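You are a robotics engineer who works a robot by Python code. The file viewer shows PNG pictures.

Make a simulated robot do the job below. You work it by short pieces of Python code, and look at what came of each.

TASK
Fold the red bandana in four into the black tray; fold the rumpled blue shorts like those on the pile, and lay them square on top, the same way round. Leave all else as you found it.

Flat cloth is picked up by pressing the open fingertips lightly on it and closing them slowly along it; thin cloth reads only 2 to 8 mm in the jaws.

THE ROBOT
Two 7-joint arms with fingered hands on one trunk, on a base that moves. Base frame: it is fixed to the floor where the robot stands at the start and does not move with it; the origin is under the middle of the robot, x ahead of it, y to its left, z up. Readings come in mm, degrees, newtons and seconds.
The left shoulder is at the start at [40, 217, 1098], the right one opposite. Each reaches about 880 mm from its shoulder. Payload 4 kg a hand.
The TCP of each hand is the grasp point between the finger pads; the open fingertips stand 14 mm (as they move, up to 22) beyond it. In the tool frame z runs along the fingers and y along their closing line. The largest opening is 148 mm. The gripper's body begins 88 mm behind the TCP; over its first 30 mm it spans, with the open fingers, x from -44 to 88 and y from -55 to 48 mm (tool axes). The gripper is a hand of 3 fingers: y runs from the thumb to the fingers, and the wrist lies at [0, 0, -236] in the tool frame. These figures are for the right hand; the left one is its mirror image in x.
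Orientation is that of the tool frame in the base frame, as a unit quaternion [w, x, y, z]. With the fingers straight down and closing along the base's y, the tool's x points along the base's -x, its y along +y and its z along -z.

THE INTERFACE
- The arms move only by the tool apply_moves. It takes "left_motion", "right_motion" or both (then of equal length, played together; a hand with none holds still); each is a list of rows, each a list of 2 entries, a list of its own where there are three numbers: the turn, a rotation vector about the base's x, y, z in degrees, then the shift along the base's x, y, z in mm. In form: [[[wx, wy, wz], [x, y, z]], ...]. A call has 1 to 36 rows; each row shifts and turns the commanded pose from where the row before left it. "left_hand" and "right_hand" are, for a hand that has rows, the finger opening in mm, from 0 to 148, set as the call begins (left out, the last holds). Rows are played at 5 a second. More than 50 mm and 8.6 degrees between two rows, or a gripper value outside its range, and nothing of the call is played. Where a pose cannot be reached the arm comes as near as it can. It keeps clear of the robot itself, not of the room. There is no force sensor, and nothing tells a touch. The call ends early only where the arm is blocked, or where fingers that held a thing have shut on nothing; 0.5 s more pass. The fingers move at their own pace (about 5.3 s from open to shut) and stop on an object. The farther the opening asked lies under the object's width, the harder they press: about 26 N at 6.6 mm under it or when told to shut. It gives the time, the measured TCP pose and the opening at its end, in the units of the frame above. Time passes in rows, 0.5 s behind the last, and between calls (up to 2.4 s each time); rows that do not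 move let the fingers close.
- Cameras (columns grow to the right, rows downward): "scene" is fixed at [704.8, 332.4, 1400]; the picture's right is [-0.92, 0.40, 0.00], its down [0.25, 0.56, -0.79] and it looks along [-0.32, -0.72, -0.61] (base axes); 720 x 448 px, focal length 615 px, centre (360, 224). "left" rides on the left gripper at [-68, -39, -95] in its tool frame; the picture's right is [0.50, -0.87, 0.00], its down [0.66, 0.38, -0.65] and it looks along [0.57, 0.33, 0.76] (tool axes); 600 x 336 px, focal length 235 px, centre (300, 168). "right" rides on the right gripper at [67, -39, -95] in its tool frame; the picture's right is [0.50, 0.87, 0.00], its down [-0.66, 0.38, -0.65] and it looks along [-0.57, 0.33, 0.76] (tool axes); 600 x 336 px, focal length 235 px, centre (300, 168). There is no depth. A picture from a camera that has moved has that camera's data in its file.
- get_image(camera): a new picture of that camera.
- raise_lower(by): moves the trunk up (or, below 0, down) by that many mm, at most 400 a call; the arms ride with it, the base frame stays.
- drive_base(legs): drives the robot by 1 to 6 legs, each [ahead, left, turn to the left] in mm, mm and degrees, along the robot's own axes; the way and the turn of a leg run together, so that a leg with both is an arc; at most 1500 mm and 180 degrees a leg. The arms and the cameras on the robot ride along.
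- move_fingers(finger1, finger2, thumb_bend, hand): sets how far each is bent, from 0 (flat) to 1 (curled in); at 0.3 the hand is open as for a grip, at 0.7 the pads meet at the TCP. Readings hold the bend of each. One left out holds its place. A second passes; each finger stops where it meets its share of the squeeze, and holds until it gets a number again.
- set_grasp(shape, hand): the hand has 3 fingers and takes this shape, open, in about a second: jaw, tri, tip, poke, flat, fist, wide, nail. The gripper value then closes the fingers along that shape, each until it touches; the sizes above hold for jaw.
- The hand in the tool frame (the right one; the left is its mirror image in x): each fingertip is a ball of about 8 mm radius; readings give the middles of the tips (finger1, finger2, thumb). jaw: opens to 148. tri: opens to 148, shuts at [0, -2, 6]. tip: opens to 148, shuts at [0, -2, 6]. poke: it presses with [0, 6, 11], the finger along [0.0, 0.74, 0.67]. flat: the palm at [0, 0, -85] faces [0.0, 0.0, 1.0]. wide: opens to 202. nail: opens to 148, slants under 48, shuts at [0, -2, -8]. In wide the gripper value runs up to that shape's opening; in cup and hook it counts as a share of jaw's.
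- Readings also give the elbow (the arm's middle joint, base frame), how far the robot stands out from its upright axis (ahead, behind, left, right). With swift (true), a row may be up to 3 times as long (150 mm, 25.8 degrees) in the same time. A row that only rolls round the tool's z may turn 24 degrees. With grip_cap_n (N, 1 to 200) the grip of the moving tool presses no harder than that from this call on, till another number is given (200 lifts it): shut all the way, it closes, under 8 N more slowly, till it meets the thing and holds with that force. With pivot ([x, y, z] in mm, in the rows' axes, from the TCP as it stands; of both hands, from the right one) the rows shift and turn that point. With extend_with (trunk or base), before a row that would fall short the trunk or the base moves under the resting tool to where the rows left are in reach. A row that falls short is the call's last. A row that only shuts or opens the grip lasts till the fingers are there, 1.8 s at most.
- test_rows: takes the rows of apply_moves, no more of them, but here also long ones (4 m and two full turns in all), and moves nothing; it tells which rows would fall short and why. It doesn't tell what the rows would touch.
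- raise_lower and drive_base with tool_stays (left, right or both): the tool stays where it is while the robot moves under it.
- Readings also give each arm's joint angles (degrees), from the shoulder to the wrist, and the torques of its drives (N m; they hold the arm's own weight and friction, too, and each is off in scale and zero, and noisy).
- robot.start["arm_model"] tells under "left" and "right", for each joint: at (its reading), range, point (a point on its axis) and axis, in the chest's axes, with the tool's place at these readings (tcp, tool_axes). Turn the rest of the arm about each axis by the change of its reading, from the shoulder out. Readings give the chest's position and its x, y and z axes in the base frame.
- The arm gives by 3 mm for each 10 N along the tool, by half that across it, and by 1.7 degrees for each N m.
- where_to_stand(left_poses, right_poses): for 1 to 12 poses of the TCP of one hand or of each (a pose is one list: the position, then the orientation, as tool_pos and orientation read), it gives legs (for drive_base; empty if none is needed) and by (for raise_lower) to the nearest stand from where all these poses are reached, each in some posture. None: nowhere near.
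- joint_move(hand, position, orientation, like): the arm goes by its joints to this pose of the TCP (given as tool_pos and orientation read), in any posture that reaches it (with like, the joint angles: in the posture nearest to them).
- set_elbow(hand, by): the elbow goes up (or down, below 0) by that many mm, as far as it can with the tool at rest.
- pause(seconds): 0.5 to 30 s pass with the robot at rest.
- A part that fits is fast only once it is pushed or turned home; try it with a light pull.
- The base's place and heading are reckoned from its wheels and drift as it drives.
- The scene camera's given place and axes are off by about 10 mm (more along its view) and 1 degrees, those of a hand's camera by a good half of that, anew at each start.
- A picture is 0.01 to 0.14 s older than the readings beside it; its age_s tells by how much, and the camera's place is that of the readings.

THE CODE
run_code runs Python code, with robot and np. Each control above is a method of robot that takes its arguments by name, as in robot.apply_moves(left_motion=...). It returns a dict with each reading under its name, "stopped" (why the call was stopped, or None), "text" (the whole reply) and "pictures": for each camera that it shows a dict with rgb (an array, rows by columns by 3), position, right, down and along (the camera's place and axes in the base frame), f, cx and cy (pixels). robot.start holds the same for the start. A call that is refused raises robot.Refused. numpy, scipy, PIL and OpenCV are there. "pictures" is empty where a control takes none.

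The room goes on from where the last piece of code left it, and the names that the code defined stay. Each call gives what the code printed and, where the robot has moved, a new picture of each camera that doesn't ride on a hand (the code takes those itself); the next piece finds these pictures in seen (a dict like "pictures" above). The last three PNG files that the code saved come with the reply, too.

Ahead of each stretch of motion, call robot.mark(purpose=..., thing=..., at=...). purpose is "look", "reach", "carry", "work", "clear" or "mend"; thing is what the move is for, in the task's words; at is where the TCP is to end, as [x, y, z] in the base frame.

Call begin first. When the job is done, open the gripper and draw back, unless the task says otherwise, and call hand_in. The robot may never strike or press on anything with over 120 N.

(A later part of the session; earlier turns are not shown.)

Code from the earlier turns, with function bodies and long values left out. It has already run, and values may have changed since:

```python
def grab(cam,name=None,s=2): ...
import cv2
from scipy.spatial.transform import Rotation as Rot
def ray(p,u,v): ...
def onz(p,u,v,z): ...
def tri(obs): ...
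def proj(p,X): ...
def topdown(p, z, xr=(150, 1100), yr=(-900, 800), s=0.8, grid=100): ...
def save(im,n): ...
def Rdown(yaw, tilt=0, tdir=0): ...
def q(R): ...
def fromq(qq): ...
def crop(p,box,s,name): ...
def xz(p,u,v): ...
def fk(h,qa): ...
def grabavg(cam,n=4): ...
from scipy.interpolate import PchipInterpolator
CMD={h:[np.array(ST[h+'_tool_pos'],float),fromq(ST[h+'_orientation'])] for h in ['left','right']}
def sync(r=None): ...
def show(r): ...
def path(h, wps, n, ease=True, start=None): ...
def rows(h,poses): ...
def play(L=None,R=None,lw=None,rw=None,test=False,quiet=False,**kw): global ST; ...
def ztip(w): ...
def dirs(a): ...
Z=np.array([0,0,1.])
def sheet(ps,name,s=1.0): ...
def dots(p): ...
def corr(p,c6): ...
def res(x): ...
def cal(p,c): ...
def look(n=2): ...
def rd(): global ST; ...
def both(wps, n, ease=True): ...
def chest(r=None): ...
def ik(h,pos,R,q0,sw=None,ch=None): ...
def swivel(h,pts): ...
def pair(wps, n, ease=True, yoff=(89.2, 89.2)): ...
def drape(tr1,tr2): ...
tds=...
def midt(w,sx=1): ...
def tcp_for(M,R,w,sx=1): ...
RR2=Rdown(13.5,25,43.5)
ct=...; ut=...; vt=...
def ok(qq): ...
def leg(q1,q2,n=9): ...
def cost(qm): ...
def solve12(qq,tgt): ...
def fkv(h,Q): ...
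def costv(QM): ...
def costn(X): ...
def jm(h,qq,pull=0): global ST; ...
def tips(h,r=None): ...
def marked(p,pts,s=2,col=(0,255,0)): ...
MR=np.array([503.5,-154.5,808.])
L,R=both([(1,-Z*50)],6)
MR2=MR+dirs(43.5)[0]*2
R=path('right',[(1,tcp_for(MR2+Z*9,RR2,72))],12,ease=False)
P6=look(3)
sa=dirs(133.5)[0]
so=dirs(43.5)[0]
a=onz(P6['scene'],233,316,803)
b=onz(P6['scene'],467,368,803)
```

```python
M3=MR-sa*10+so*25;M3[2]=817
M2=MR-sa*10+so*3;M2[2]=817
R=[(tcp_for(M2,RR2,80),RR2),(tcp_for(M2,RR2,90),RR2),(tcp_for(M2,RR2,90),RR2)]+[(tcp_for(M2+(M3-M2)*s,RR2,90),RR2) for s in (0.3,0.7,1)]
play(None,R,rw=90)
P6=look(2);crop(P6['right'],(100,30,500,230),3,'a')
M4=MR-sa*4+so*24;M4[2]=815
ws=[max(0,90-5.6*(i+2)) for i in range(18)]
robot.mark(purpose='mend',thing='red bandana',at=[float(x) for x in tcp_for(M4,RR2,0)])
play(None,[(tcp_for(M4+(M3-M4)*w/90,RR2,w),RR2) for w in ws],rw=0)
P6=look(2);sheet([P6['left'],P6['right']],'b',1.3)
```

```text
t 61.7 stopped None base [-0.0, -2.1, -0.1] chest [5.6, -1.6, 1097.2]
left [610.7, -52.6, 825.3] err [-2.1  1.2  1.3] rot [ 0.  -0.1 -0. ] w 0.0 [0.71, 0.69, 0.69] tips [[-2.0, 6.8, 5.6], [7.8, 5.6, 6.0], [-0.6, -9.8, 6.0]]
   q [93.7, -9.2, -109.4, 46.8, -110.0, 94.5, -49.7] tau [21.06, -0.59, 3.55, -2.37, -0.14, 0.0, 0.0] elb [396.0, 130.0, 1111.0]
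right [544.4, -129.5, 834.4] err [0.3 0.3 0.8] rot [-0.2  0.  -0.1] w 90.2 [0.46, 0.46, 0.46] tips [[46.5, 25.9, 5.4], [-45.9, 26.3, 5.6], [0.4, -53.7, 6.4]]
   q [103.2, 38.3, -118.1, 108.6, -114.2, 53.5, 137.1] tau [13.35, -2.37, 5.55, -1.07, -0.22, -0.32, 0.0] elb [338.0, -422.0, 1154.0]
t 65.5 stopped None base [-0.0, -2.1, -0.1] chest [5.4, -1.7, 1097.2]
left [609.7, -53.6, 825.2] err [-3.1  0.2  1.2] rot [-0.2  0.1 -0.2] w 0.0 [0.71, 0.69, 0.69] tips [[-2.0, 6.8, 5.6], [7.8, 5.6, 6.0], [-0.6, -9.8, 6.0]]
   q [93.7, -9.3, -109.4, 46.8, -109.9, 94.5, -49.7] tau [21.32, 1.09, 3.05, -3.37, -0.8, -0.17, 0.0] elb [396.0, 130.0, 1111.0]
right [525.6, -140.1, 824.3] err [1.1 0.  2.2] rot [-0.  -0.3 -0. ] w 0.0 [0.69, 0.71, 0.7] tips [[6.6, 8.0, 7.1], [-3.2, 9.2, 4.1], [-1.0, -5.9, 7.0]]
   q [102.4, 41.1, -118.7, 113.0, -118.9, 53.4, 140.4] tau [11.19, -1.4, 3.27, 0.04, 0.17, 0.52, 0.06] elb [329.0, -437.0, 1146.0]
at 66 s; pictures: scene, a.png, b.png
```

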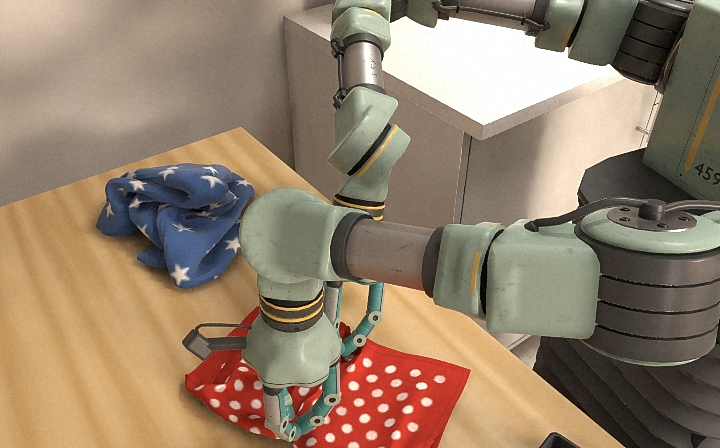

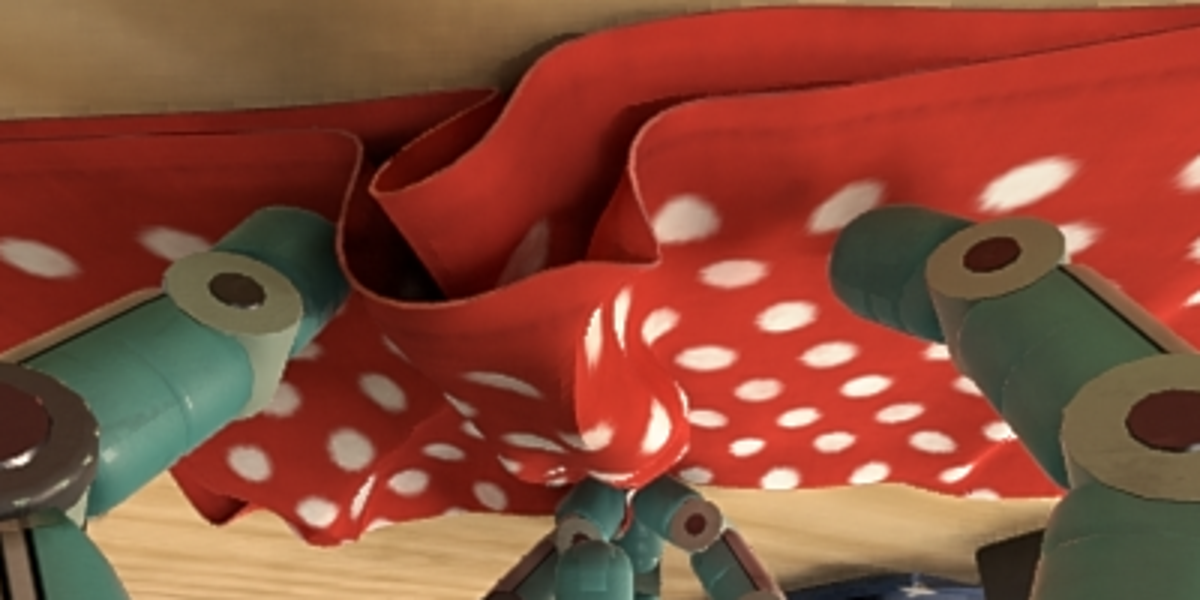

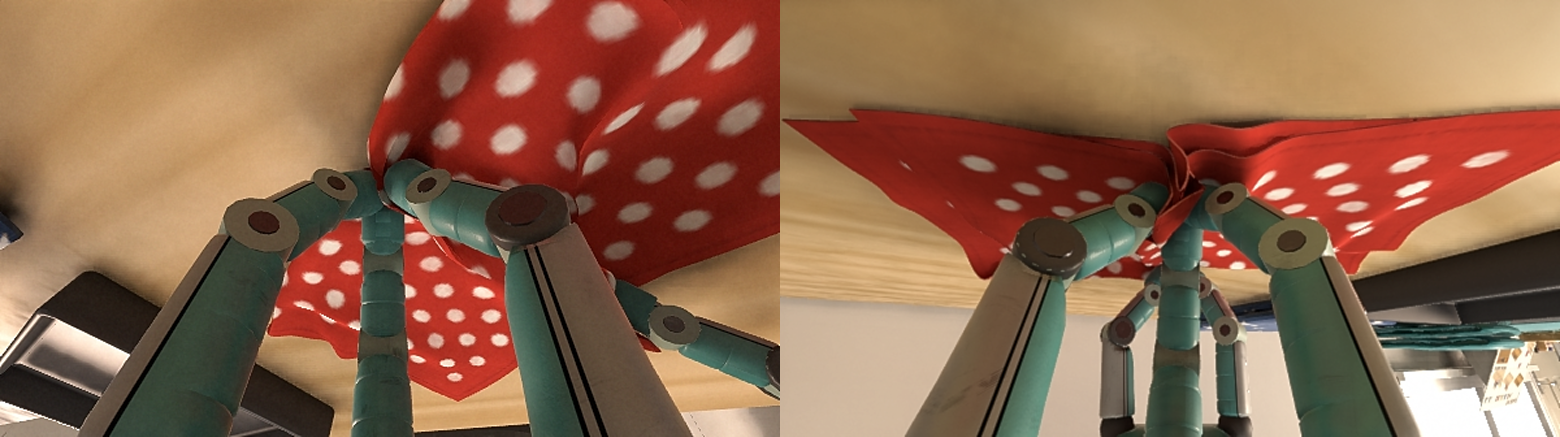

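```python
a=CMD['left'][0];b=CMD['right'][0]
L=path('left',[(1,a+Z*80-so*2)],7);R=path('right',[(1,b+Z*70+so*3)],7)
robot.mark(purpose='work',thing='red bandana',at=[float(x) for x in L[-1][0]])
play(L,R)
P6=look(2);sheet([P6['left'],P6['right']],'b',1.3)
```

```text
t 67.7 stopped None base [-0.0, -2.1, -0.1] chest [5.5, -1.7, 1098.0]
left [609.6, -54.5, 905.3] err [-1.7  0.7  1.3] rot [-0.1 -0.  -0. ] w 0.0 [0.71, 0.69, 0.69] tips [[-2.0, 6.8, 5.6], [7.8, 5.6, 6.0], [-0.6, -9.8, 6.0]]
   q [101.8, -9.3, -108.7, 46.7, -106.9, 101.4, -54.4] tau [21.62, 0.7, 3.36, -3.23, -0.25, -0.02, -0.03] elb [390.0, 129.0, 1162.0]
right [527.2, -138.1, 892.4] err [ 0.6 -0.   0.3] rot [-0.2  0.  -0.1] w 0.0 [0.69, 0.71, 0.7] tips [[6.6, 8.0, 7.1], [-3.2, 9.2, 4.1], [-1.0, -5.9, 7.0]]
   q [110.3, 41.5, -116.4, 113.4, -109.5, 58.9, 134.1] tau [13.3, -2.21, 5.38, -1.18, -0.17, -0.02, 0.0] elb [318.0, -438.0, 1187.0]
at 68 s; pictures: scene, b.png
```

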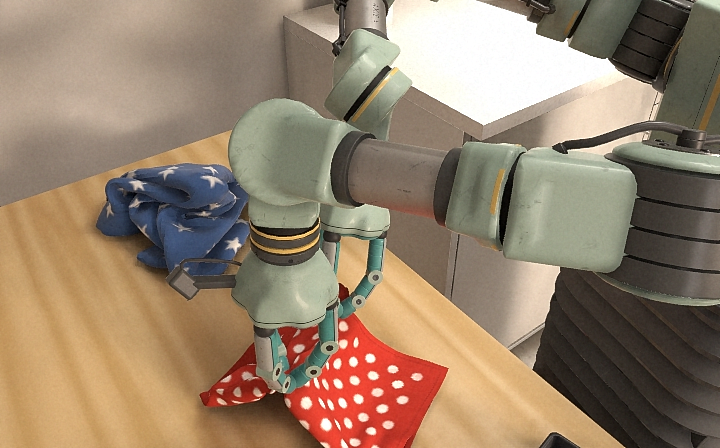

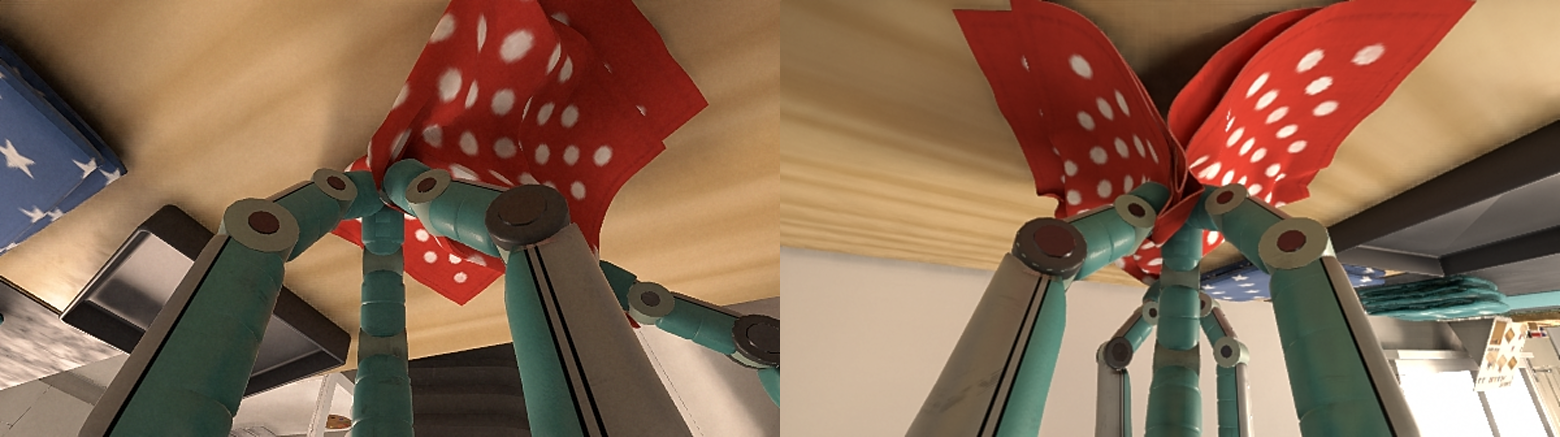

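```python
def rigid(wps,n,ease=True):
    # wps: (t, centre xy and z of the pair, turn about z from now)
    c=(CMD['left'][0]+CMD['right'][0])/2
    ts=[0]+[w[0] for w in wps];f=PchipInterpolator(ts,np.array([np.r_[c,0]]+[np.r_[w[1],w[2]] for w in wps]),axis=0)
    s=np.arange(1,n+1)/n
    if ease: s=np.clip(0.45*s+0.55*(s*s*(3-2*s)),0,1)
    out={h:[] for h in CMD}
    for x in s:
        v=f(x);Rz=Rot.from_euler('z',v[3],degrees=True)
        for h in CMD: out[h].append((v[:3]+Rz.apply(CMD[h][0]-c),Rz*CMD[h][1]))
    return out['left'],out['right']
d=CMD['left'][0]-CMD['right'][0];az=np.degrees(np.arctan2(d[1],d[0]));print(az,d)
th=113.5-az
ctr=ct+vt*6
L,R=rigid([(0.33,[555,-80,1010],3),(0.6,[480,50,1035],th*0.55),(1,ctr-ut*80+Z*1030,th)],26)
r=play(L,R,test=True)
```

```text
44.36837592171228 [84.68795326 82.84105212 11.87000599]
left_motion 26 max step 40.9 8.2
right_motion 26 max step 28.5 8.2
every row is in reach
left fingertips at the last pose, as now bent (base frame): [[318.0, 265.0, 1032.0], [318.0, 255.0, 1031.0], [333.0, 261.0, 1031.0]]
right fingertips at the last pose, as now bent (base frame): [[363.0, 148.0, 1017.0], [364.0, 156.0, 1024.0], [378.0, 153.0, 1017.0]]
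at 68 s; pictures: scene
```

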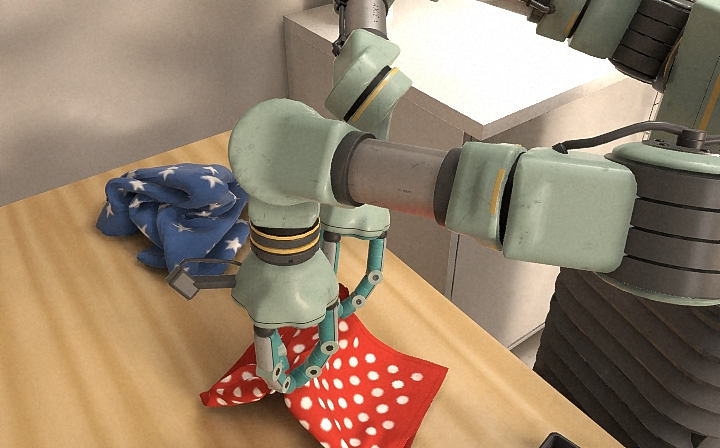

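```python
robot.mark(purpose='carry',thing='red bandana',at=[float(x) for x in L[-1][0]])
L,R=rigid([(0.33,[555,-80,1010],5),(0.6,[480,50,1035],th*0.52),(1,ctr-ut*80+Z*1030,th)],28)
play(L[:12],R[:12],quiet=True)
P7=look(1)
play(L[12:],R[12:])
P8=look(2);sheet([P7['left'],P7['right'],P8['left'],P8['right']],'b',1.3);crop(P7['scene'],(200,100,720,448),2,'a')
```

```text
t 75.3 stopped None base [-0.0, -2.1, -0.1] chest [4.3, 1.9, 1098.1]
left [323.3, 263.3, 1037.2] err [-2.3  3.4  1.3] rot [-0.4 -0.3 -0.3] w 0.0 [0.71, 0.69, 0.69] tips [[-2.0, 6.8, 5.6], [7.8, 5.6, 6.0], [-0.6, -9.8, 6.0]]
   q [126.3, 53.6, -96.8, 129.4, -103.5, 126.9, 23.1] tau [11.84, -4.56, 3.91, -2.83, 0.01, 0.61, -0.02] elb [236.0, 493.0, 1239.0]
right [373.0, 153.8, 1024.8] err [0.1 2.5 0.7] rot [-0.2 -0.2  0.1] w 0.0 [0.69, 0.71, 0.7] tips [[6.6, 8.0, 7.1], [-3.2, 9.2, 4.1], [-1.0, -5.9, 7.0]]
   q [114.4, 4.8, -94.0, 95.6, -76.2, 74.7, 72.6] tau [12.93, 2.06, 4.83, -2.79, -0.25, 0.2, 0.0] elb [375.0, -217.0, 1248.0]
at 76 s; pictures: scene, b.png, a.png
```

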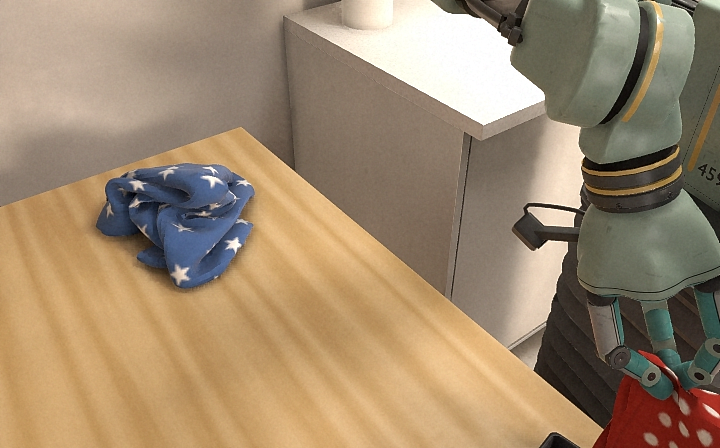

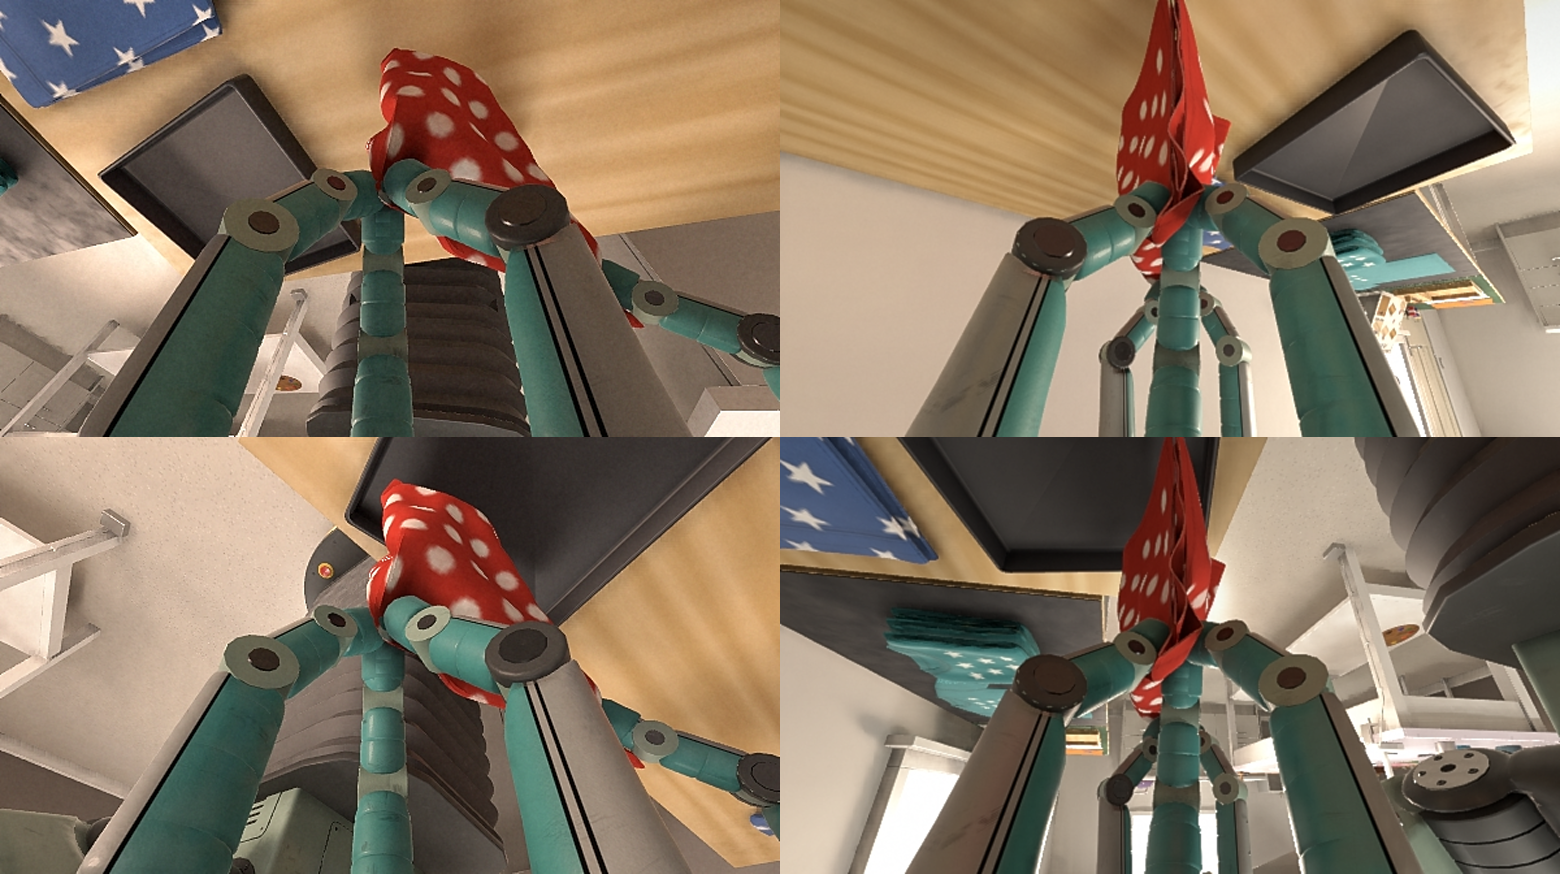

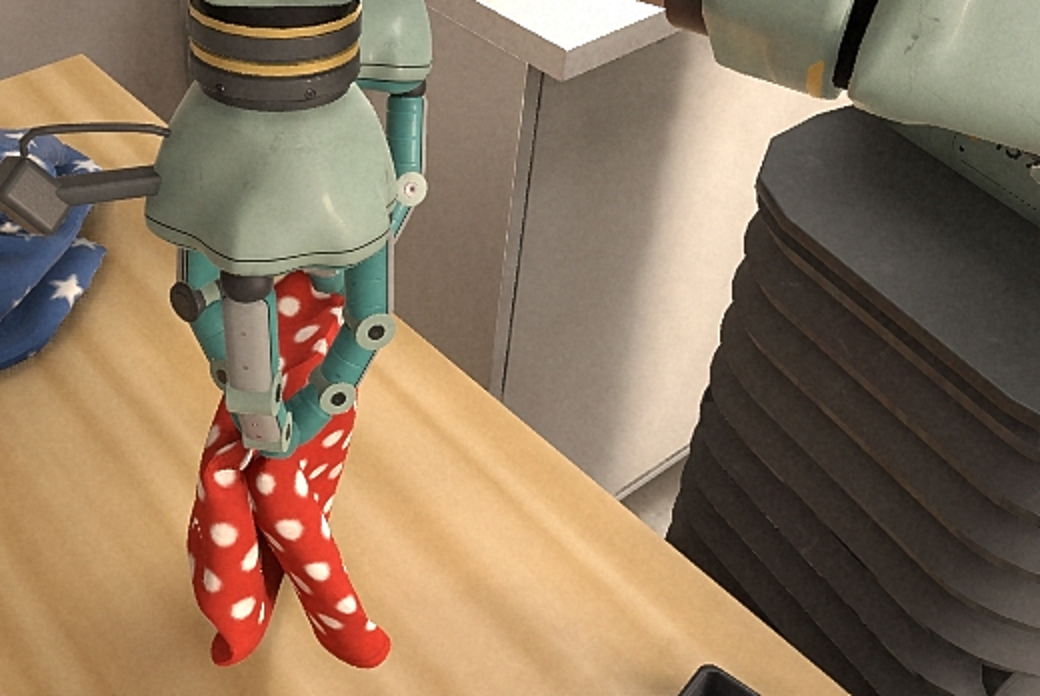

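```python
sq=[ct+ut*a*118+vt*b*120 for a,b in ((1,1),(1,-1),(-1,-1),(-1,1))]
ims=[]
for p in (P7['left'],P7['right'],P8['left'],P8['right']):
    ims.append({'rgb':marked(p,[s+Z*834 for s in sq]+[s+Z*802 for s in sq],1)})
sheet(ims,'a',1.3)
save(np.hstack([topdown(p,830,xr=(450,1000),yr=(100,600),s=1.5,grid=50) for p in (P7['left'],P8['right'])]),'b')
```

```text
at 76 s; pictures: a.png, b.png
```

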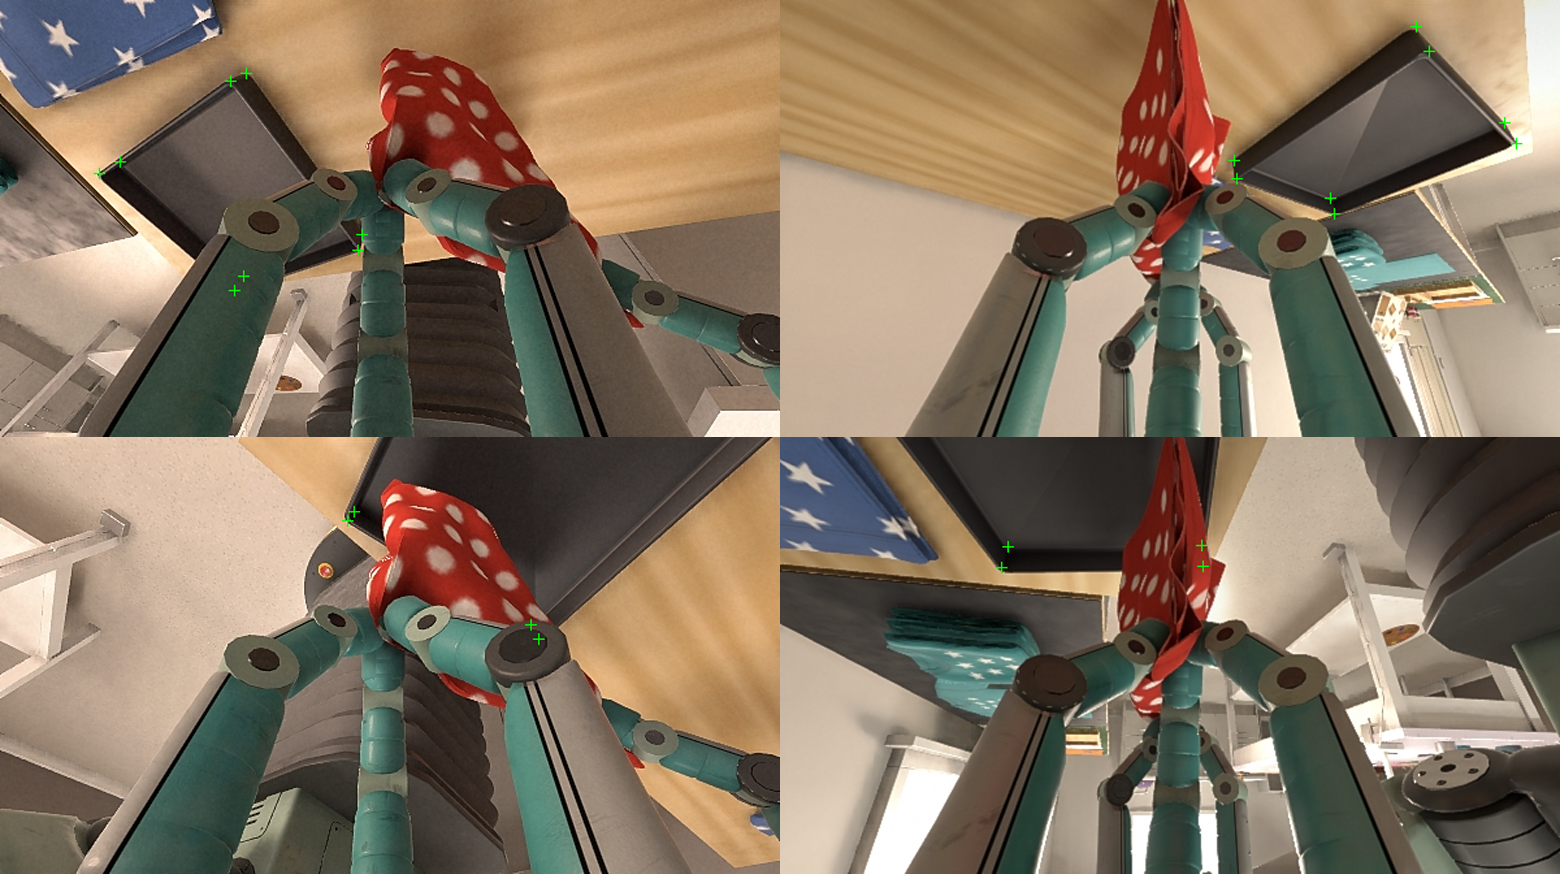

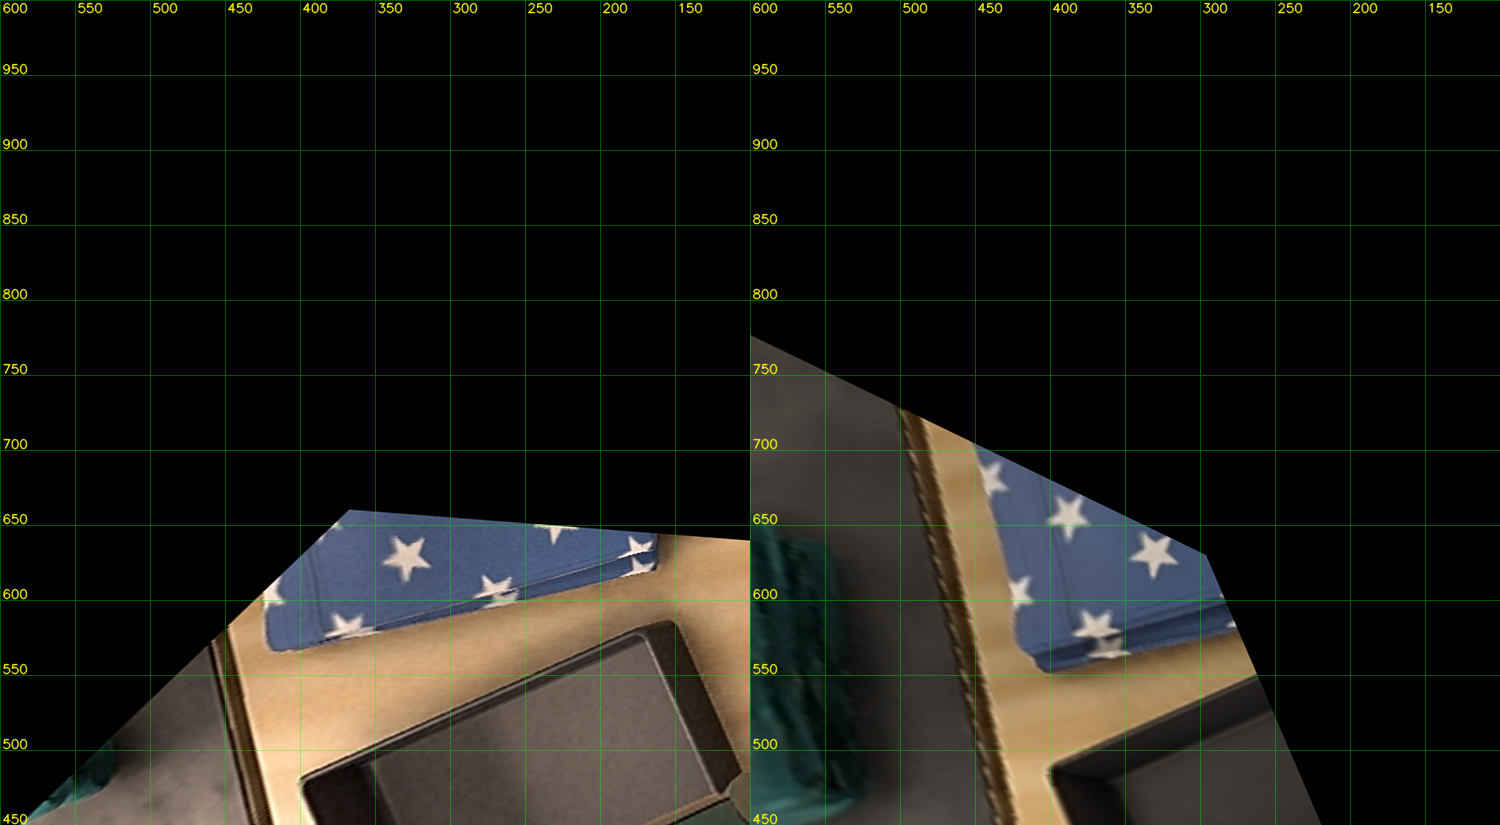

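```python
L,R=rigid([(0.25,ctr-ut*76+Z*978,0),(0.42,ctr-ut*54+Z*945,0),(0.72,ctr+ut*2+Z*885,0),(1,ctr+ut*62+Z*832,0)],22)
r=play(L,R,test=True)
if 'every row' in r['text']:
    robot.mark(purpose='carry',thing='red bandana',at=[float(x) for x in L[-1][0]])
    play(L,R)
    P9=look(2);sheet([P9['left'],P9['right']],'b',1.3)
```

```text
left_motion 22 max step 16.1 0.0
right_motion 22 max step 16.1 0.0
every row is in reach
left fingertips at the last pose, as now bent (base frame): [[448.0, 321.0, 834.0], [448.0, 311.0, 833.0], [463.0, 317.0, 833.0]]
right fingertips at the last pose, as now bent (base frame): [[493.0, 204.0, 819.0], [494.0, 212.0, 826.0], [508.0, 209.0, 819.0]]
t 80.6 stopped None base [-0.0, -2.1, -0.1] chest [4.8, 2.1, 1097.1]
left [452.6, 319.7, 839.0] err [-3.2  3.2  1.1] rot [-0.1 -0.3 -0.2] w 0.0 [0.71, 0.69, 0.69] tips [[-2.0, 6.8, 5.6], [7.8, 5.6, 6.0], [-0.6, -9.8, 6.0]]
   q [100.2, 53.4, -108.5, 109.6, -122.4, 103.8, 15.2] tau [14.27, -1.81, 5.05, -1.54, -0.29, 0.42, -0.01] elb [278.0, 493.0, 1131.0]
right [502.6, 209.9, 828.2] err [-0.5  2.   2.1] rot [-0.1  0.3  0.1] w 0.0 [0.69, 0.71, 0.7] tips [[6.6, 8.0, 7.1], [-3.2, 9.2, 4.1], [-1.0, -5.9, 7.0]]
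   q [91.4, -11.3, -105.9, 54.4, -78.7, 73.1, 43.9] tau [14.85, 0.71, 2.11, -2.13, -0.73, 0.12, -0.02] elb [393.0, -117.0, 1099.0]
at 81 s; pictures: scene, b.png
```

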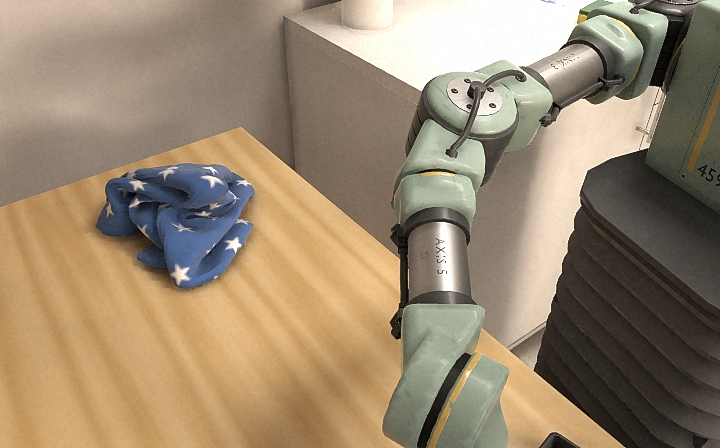

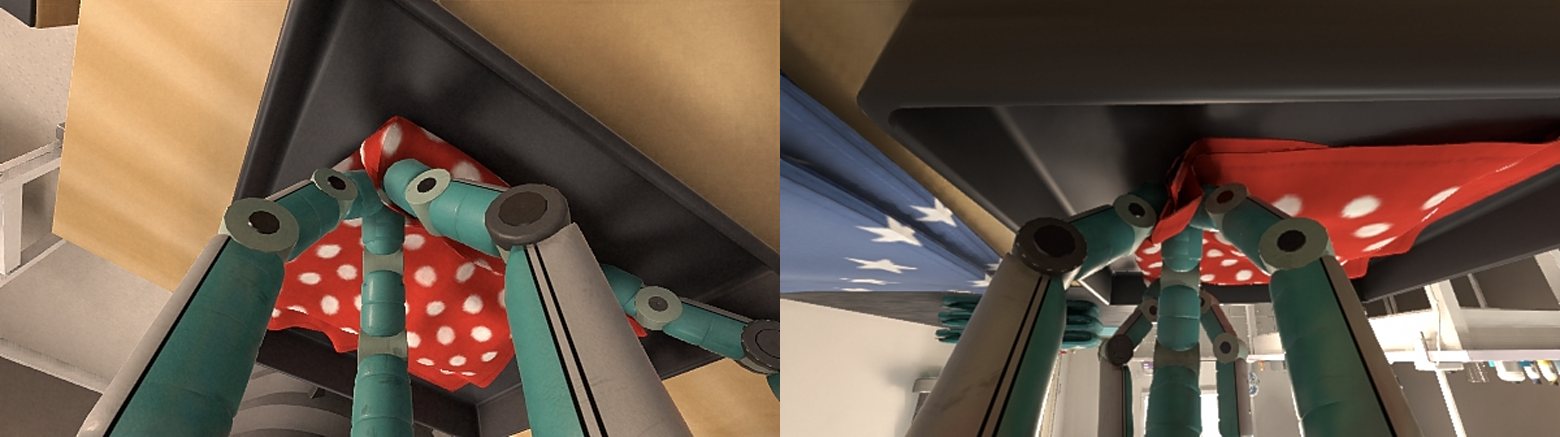

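```python
a=CMD['left'][0];b=CMD['right'][0]
L=path('left',[(0.4,a+ut*10-Z*3),(0.6,a+ut*14+Z*25),(1,a+ut*14+Z*150)],16,ease=False)
R=path('right',[(0.4,b+ut*12-vt*3),(0.6,b+ut*18+Z*25-vt*14),(1,b+ut*5+Z*150-vt*90)],16,ease=False)
r=play(L,R,test=True)
if 'every row' in r['text']:
    robot.mark(purpose='clear',thing='red bandana',at=[float(x) for x in L[-1][0]])
    play(L,R,lw=32,rw=32)
    P9=look(3);sheet([P9['left'],P9['right']],'b',1.3)
    tds(P9,z=810,xr=(250,600),yr=(50,410),s=2,name='a',cams=('left','right'))
```

```text
left_motion 16 max step 25.7 0.0
right_motion 16 max step 31.5 0.0
every row is in reach
left fingertips at the last pose, as now bent (base frame): [[461.0, 327.0, 984.0], [460.0, 317.0, 983.0], [475.0, 323.0, 983.0]]
right fingertips at the last pose, as now bent (base frame): [[534.0, 124.0, 969.0], [535.0, 132.0, 976.0], [549.0, 129.0, 969.0]]
t 85.3 stopped None base [-0.0, -2.1, -0.1] chest [5.4, 1.7, 1097.0]
left [466.7, 323.3, 989.6] err [-2.   1.2  1.7] rot [-0.  -0.1 -0.1] w 32.5 [0.61, 0.61, 0.61] tips [[-20.6, 11.8, 5.6], [20.9, 12.2, 6.1], [0.6, -24.5, 5.8]]
   q [119.3, 50.4, -108.8, 101.7, -115.9, 121.2, -0.9] tau [14.51, -5.33, 6.14, -2.62, -0.04, 0.07, 0.06] elb [267.0, 480.0, 1214.0]
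right [544.1, 126.7, 976.7] err [ 0.5 -0.7  0.6] rot [-0.1  0.1  0.1] w 30.0 [0.62, 0.61, 0.62] tips [[20.3, 12.2, 6.1], [-21.2, 12.4, 6.5], [-0.2, -23.9, 6.8]]
   q [105.8, -1.7, -102.8, 54.7, -74.7, 90.4, 32.0] tau [17.32, 1.26, 4.14, -1.77, 0.13, -0.03, 0.09] elb [392.0, -176.0, 1190.0]
at 85 s; pictures: scene, b.png, a.png
```

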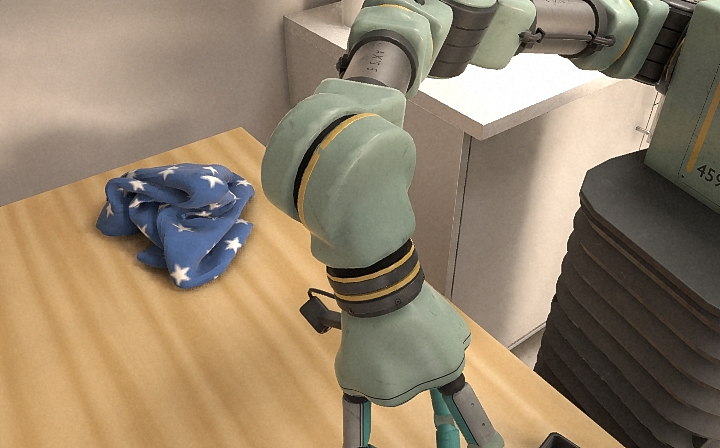

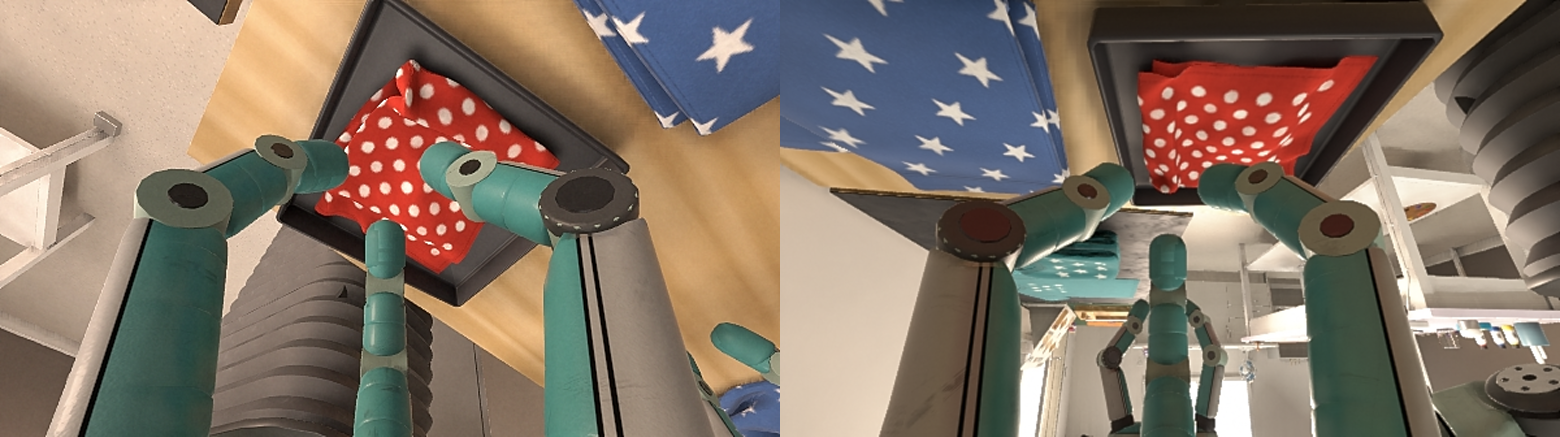

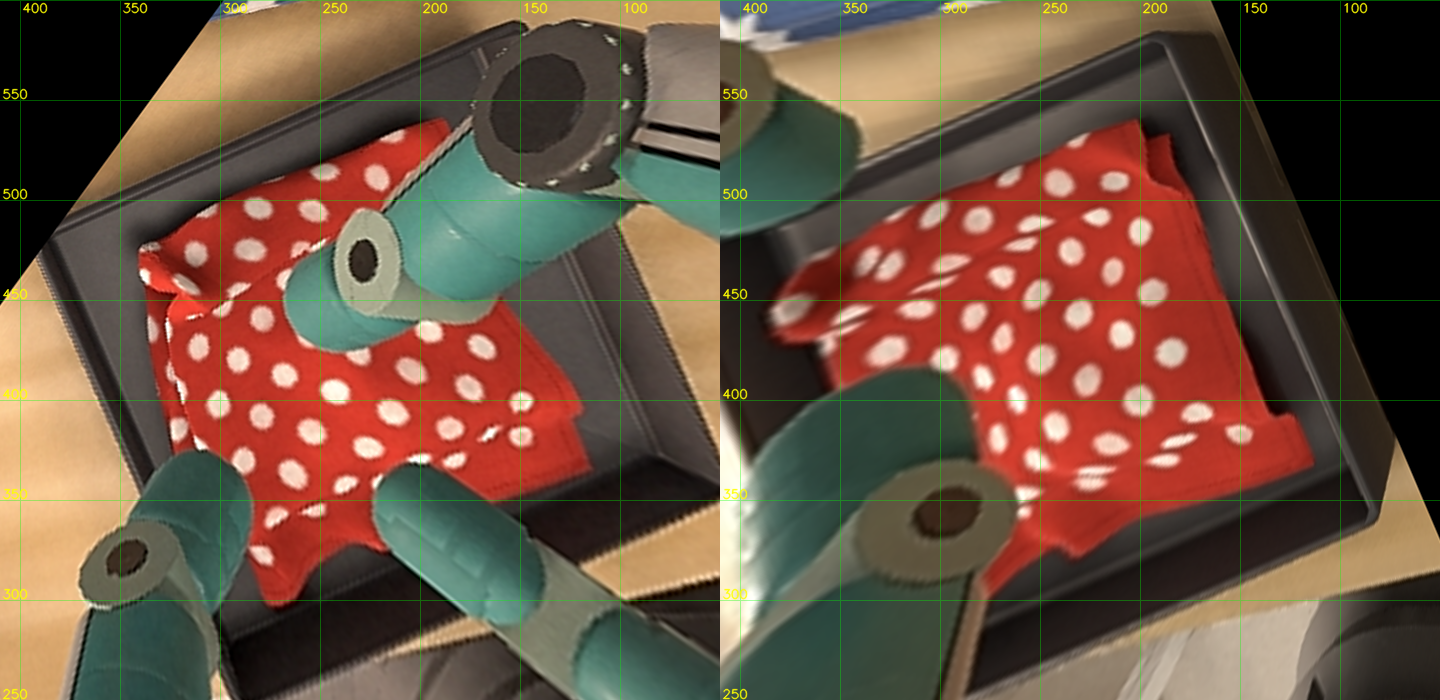

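```python
ims=[cv2.resize(P9['left']['rgb'][20:240,220:450],None,fx=3.6,fy=3.6,interpolation=cv2.INTER_CUBIC),cv2.resize(P9['right']['rgb'][0:220,250:480],None,fx=3.6,fy=3.6,interpolation=cv2.INTER_CUBIC)]
save(np.hstack(ims),'a')
def sweep(pa,pb,xr,yr,zs,s=1.0,sig=5):
    cs=[]
    for z in zs:
        A=topdown(pa,z,xr,yr,s,0).astype(np.float32)[...,1];Bq=topdown(pb,z,xr,yr,s,0).astype(np.float32)[...,1]
        g=lambda x:cv2.GaussianBlur(x,(0,0),sig*s)
        A-=g(A);Bq-=g(Bq);cs.append(g(A*Bq)/np.sqrt((g(A*A)+20)*(g(Bq*Bq)+20)))
    cs=np.array(cs);return np.array(zs)[cs.argmax(0)],cs.max(0)
H,Cf=sweep(P9['left'],P9['right'],(280,560),(100,360),np.arange(802,850,1.),1.0,10)
np.set_printoptions(linewidth=200)
print(np.where(Cf>0.55,H-803,-1)[::15,::15].astype(int))
```

```text
[[46 46 -1 -1 10 23 23 23 -1 -1 -1 -1 -1 -1 -1 -1 -1 -1]
 [-1 -1 -1 -1 -1 22 22 18 -1 -1 -1 -1 -1 -1 -1 -1 -1 -1]
 [-1 -1 -1 -1 -1 17 18 18 19 19 -1 -1 -1 -1 -1 -1 -1 -1]
 [-1 -1 -1 -1 19 20 -1 19 19 19 -1 -1 -1 -1 -1 -1 -1 -1]
 [-1 -1 -1 -1 -1 21 23 23 -1 -1 -1 -1 -1 -1 -1 -1 -1 -1]
 [-1 -1 -1 -1 -1 -1 -1 -1 -1 -1 -1 -1 -1 -1 -1 -1 -1 -1]
 [-1 -1 -1 -1 -1 -1 -1 -1 -1 -1 -1 -1 -1 -1 -1 -1 -1 -1]
 [-1 -1 -1 -1 -1 -1 -1 -1 -1 -1 -1 -1 -1 -1 -1 -1 -1 -1]
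 [-1 -1 -1 -1 -1 10 -1 -1 -1 40 40 16 17 16 -1 -1 -1 -1]
 [-1 -1 -1 -1 12 11 14 -1 19 20 21 46 18 17 21 -1 -1 -1]
 [33 -1 -1 -1 -1 12 14 18 20 24 24 24 23 21 21 -1 -1 -1]
 [33 33 -1 -1 -1 -1 17 18 -1 24 -1 25 -1 -1 -1 -1 -1 -1]
 [33 33 -1 -1 -1 -1 -1 -1 -1 -1 -1 -1 -1 31  7  7 46 46]
 [34 -1 -1 -1 -1 -1 -1 -1 -1 -1 -1 -1 -1 -1 46 46 46 46]
 [-1 -1 -1 -1 -1 -1 -1 -1 -1 -1 -1 -1 -1 -1 46 44 39 38]
 [-1 -1 -1 -1 -1 -1 -1 -1 -1 -1 -1 -1 -1 -1 44 39 27 24]
 [-1 -1 -1 -1 -1 -1 -1 -1 -1 -1 -1 -1 -1 -1 -1 -1 -1  9]
 [-1 -1 -1 -1 -1 -1 -1 -1 -1 -1 -1 -1 -1 -1 -1 -1 -1 -1]
 [-1 -1 -1 -1 -1 -1 -1 -1 -1 32 -1 -1 -1 -1 -1 -1 -1  7]]
at 85 s; pictures: a.png
```

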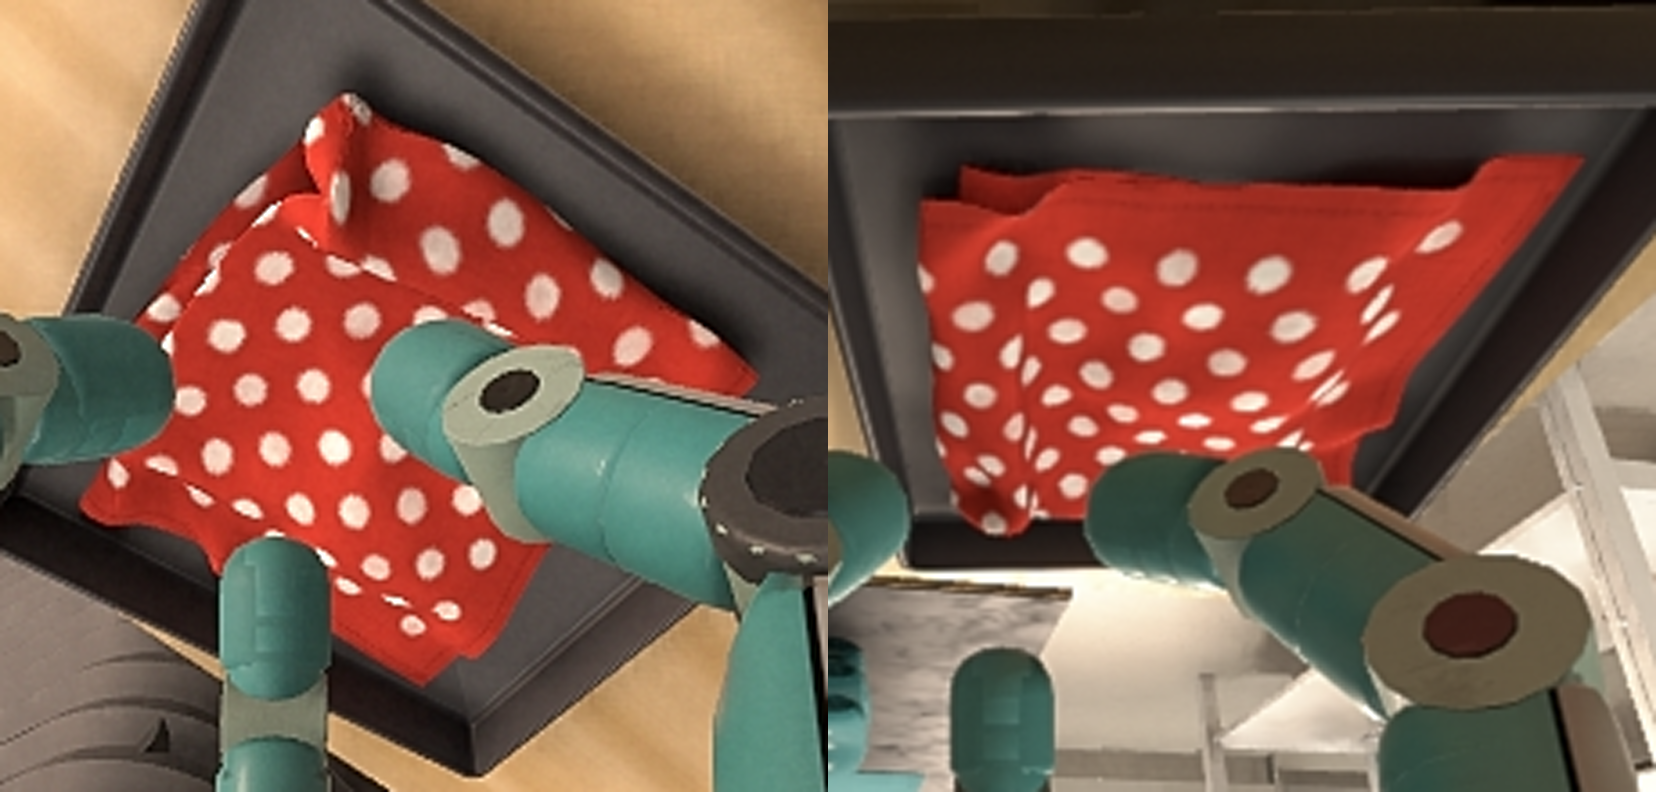

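```python
def campose(h,campos,target,rollaz=None):
    # tool pose that puts the hand camera at campos looking at target, picture upright w.r.t. the tool (fingers under the camera)
    sx=1 if h=='right' else -1
    al=np.array([-0.567*sx,0.327,0.756]);dn=np.array([-0.655*sx,0.378,-0.655]);ri=np.cross(dn,al)
    Bt=np.stack([ri,dn,al],1)
    a=np.array(target,float)-campos;a/=np.linalg.norm(a)
    up=Z if rollaz is None else dirs(rollaz)[0]
    d=up-a*(up@a);d/=np.linalg.norm(d)
    Rw=Rot.from_matrix(np.stack([np.cross(d,a),d,a],1)@np.linalg.inv(Bt))
    return np.array(campos)-Rw.apply([67*sx,-39,-95]),Rw
tl_=ct-ut*65+vt*80+Z*812;tr_=ct-ut*65-vt*85+Z*812
pl,Rl=campose('left',tl_+vt*105+ut*95+Z*165,tl_-vt*50-ut*45)
pr,Rr=campose('right',tr_-vt*120+ut*50+Z*135,tr_+vt*60-ut*25)
print(pl,Rl.apply([0,0,1]),pr,Rr.apply([0,0,1]))
L=path('left',[(1,pl,Rl)],10);R=path('right',[(1,pr,Rr)],10)
r=play(L,R,test=True)
```

```text
[348.49677489 324.66692326 898.21069861] [-0.0598719  -0.17757502 -0.98228431] [421.60656436 106.23189044 874.28772381] [-0.17951915  0.17243976 -0.96852331]
left_motion 10 max step 19.0 3.2
right_motion 10 max step 20.2 3.3
every row is in reach
left fingertips at the last pose, as now bent (base frame): [[330.0, 343.0, 891.0], [339.0, 302.0, 898.0], [370.0, 329.0, 891.0]]
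right fingertips at the last pose, as now bent (base frame): [[415.0, 84.0, 866.0], [404.0, 123.0, 875.0], [444.0, 114.0, 866.0]]
at 85 s; pictures: scene
```

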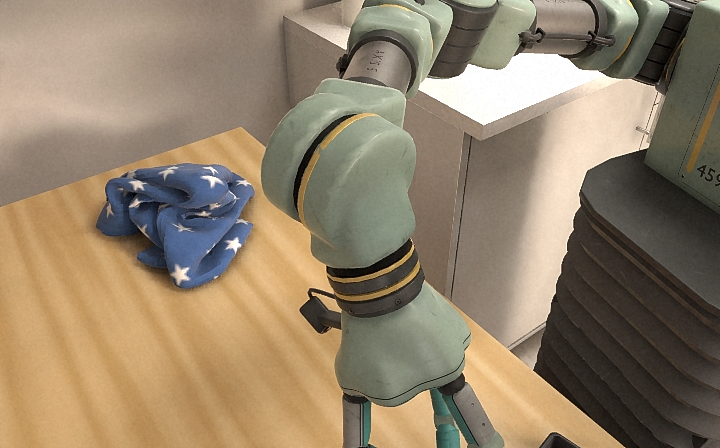

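```python
robot.mark(purpose='look',thing='red bandana',at=[float(x) for x in pl])
play(L,R,lw=90,rw=90)
P10=look(4)
save(np.vstack([marked(P10['left'],[tl_],2),marked(P10['right'],[tr_],2)]),'a')
```

```text
t 87.7 stopped None base [-0.0, -2.1, -0.1] chest [4.3, 2.3, 1097.1]
left [346.2, 325.1, 900.0] err [-2.3  0.4  1.8] rot [ 0.1 -0.2 -0. ] w 89.5 [0.46, 0.46, 0.46] tips [[-46.5, 26.4, 6.5], [45.6, 26.3, 6.4], [-0.5, -51.8, 6.0]]
   q [103.9, 75.4, -98.5, 127.0, -108.2, 103.8, 30.1] tau [9.16, -3.19, 5.8, -1.01, 0.2, -0.07, 0.05] elb [158.0, 562.0, 1123.0]
right [421.4, 105.0, 874.9] err [-0.2 -1.2  0.6] rot [ 0.1 -0.   0.2] w 89.3 [0.46, 0.46, 0.45] tips [[45.4, 26.0, 6.0], [-45.5, 26.3, 5.8], [-0.8, -52.9, 6.1]]
   q [103.9, 2.1, -107.6, 89.3, -84.5, 77.0, 40.5] tau [14.5, 1.11, 4.93, -1.42, -0.09, -0.05, 0.09] elb [398.0, -201.0, 1177.0]
at 88 s; pictures: scene, a.png
```

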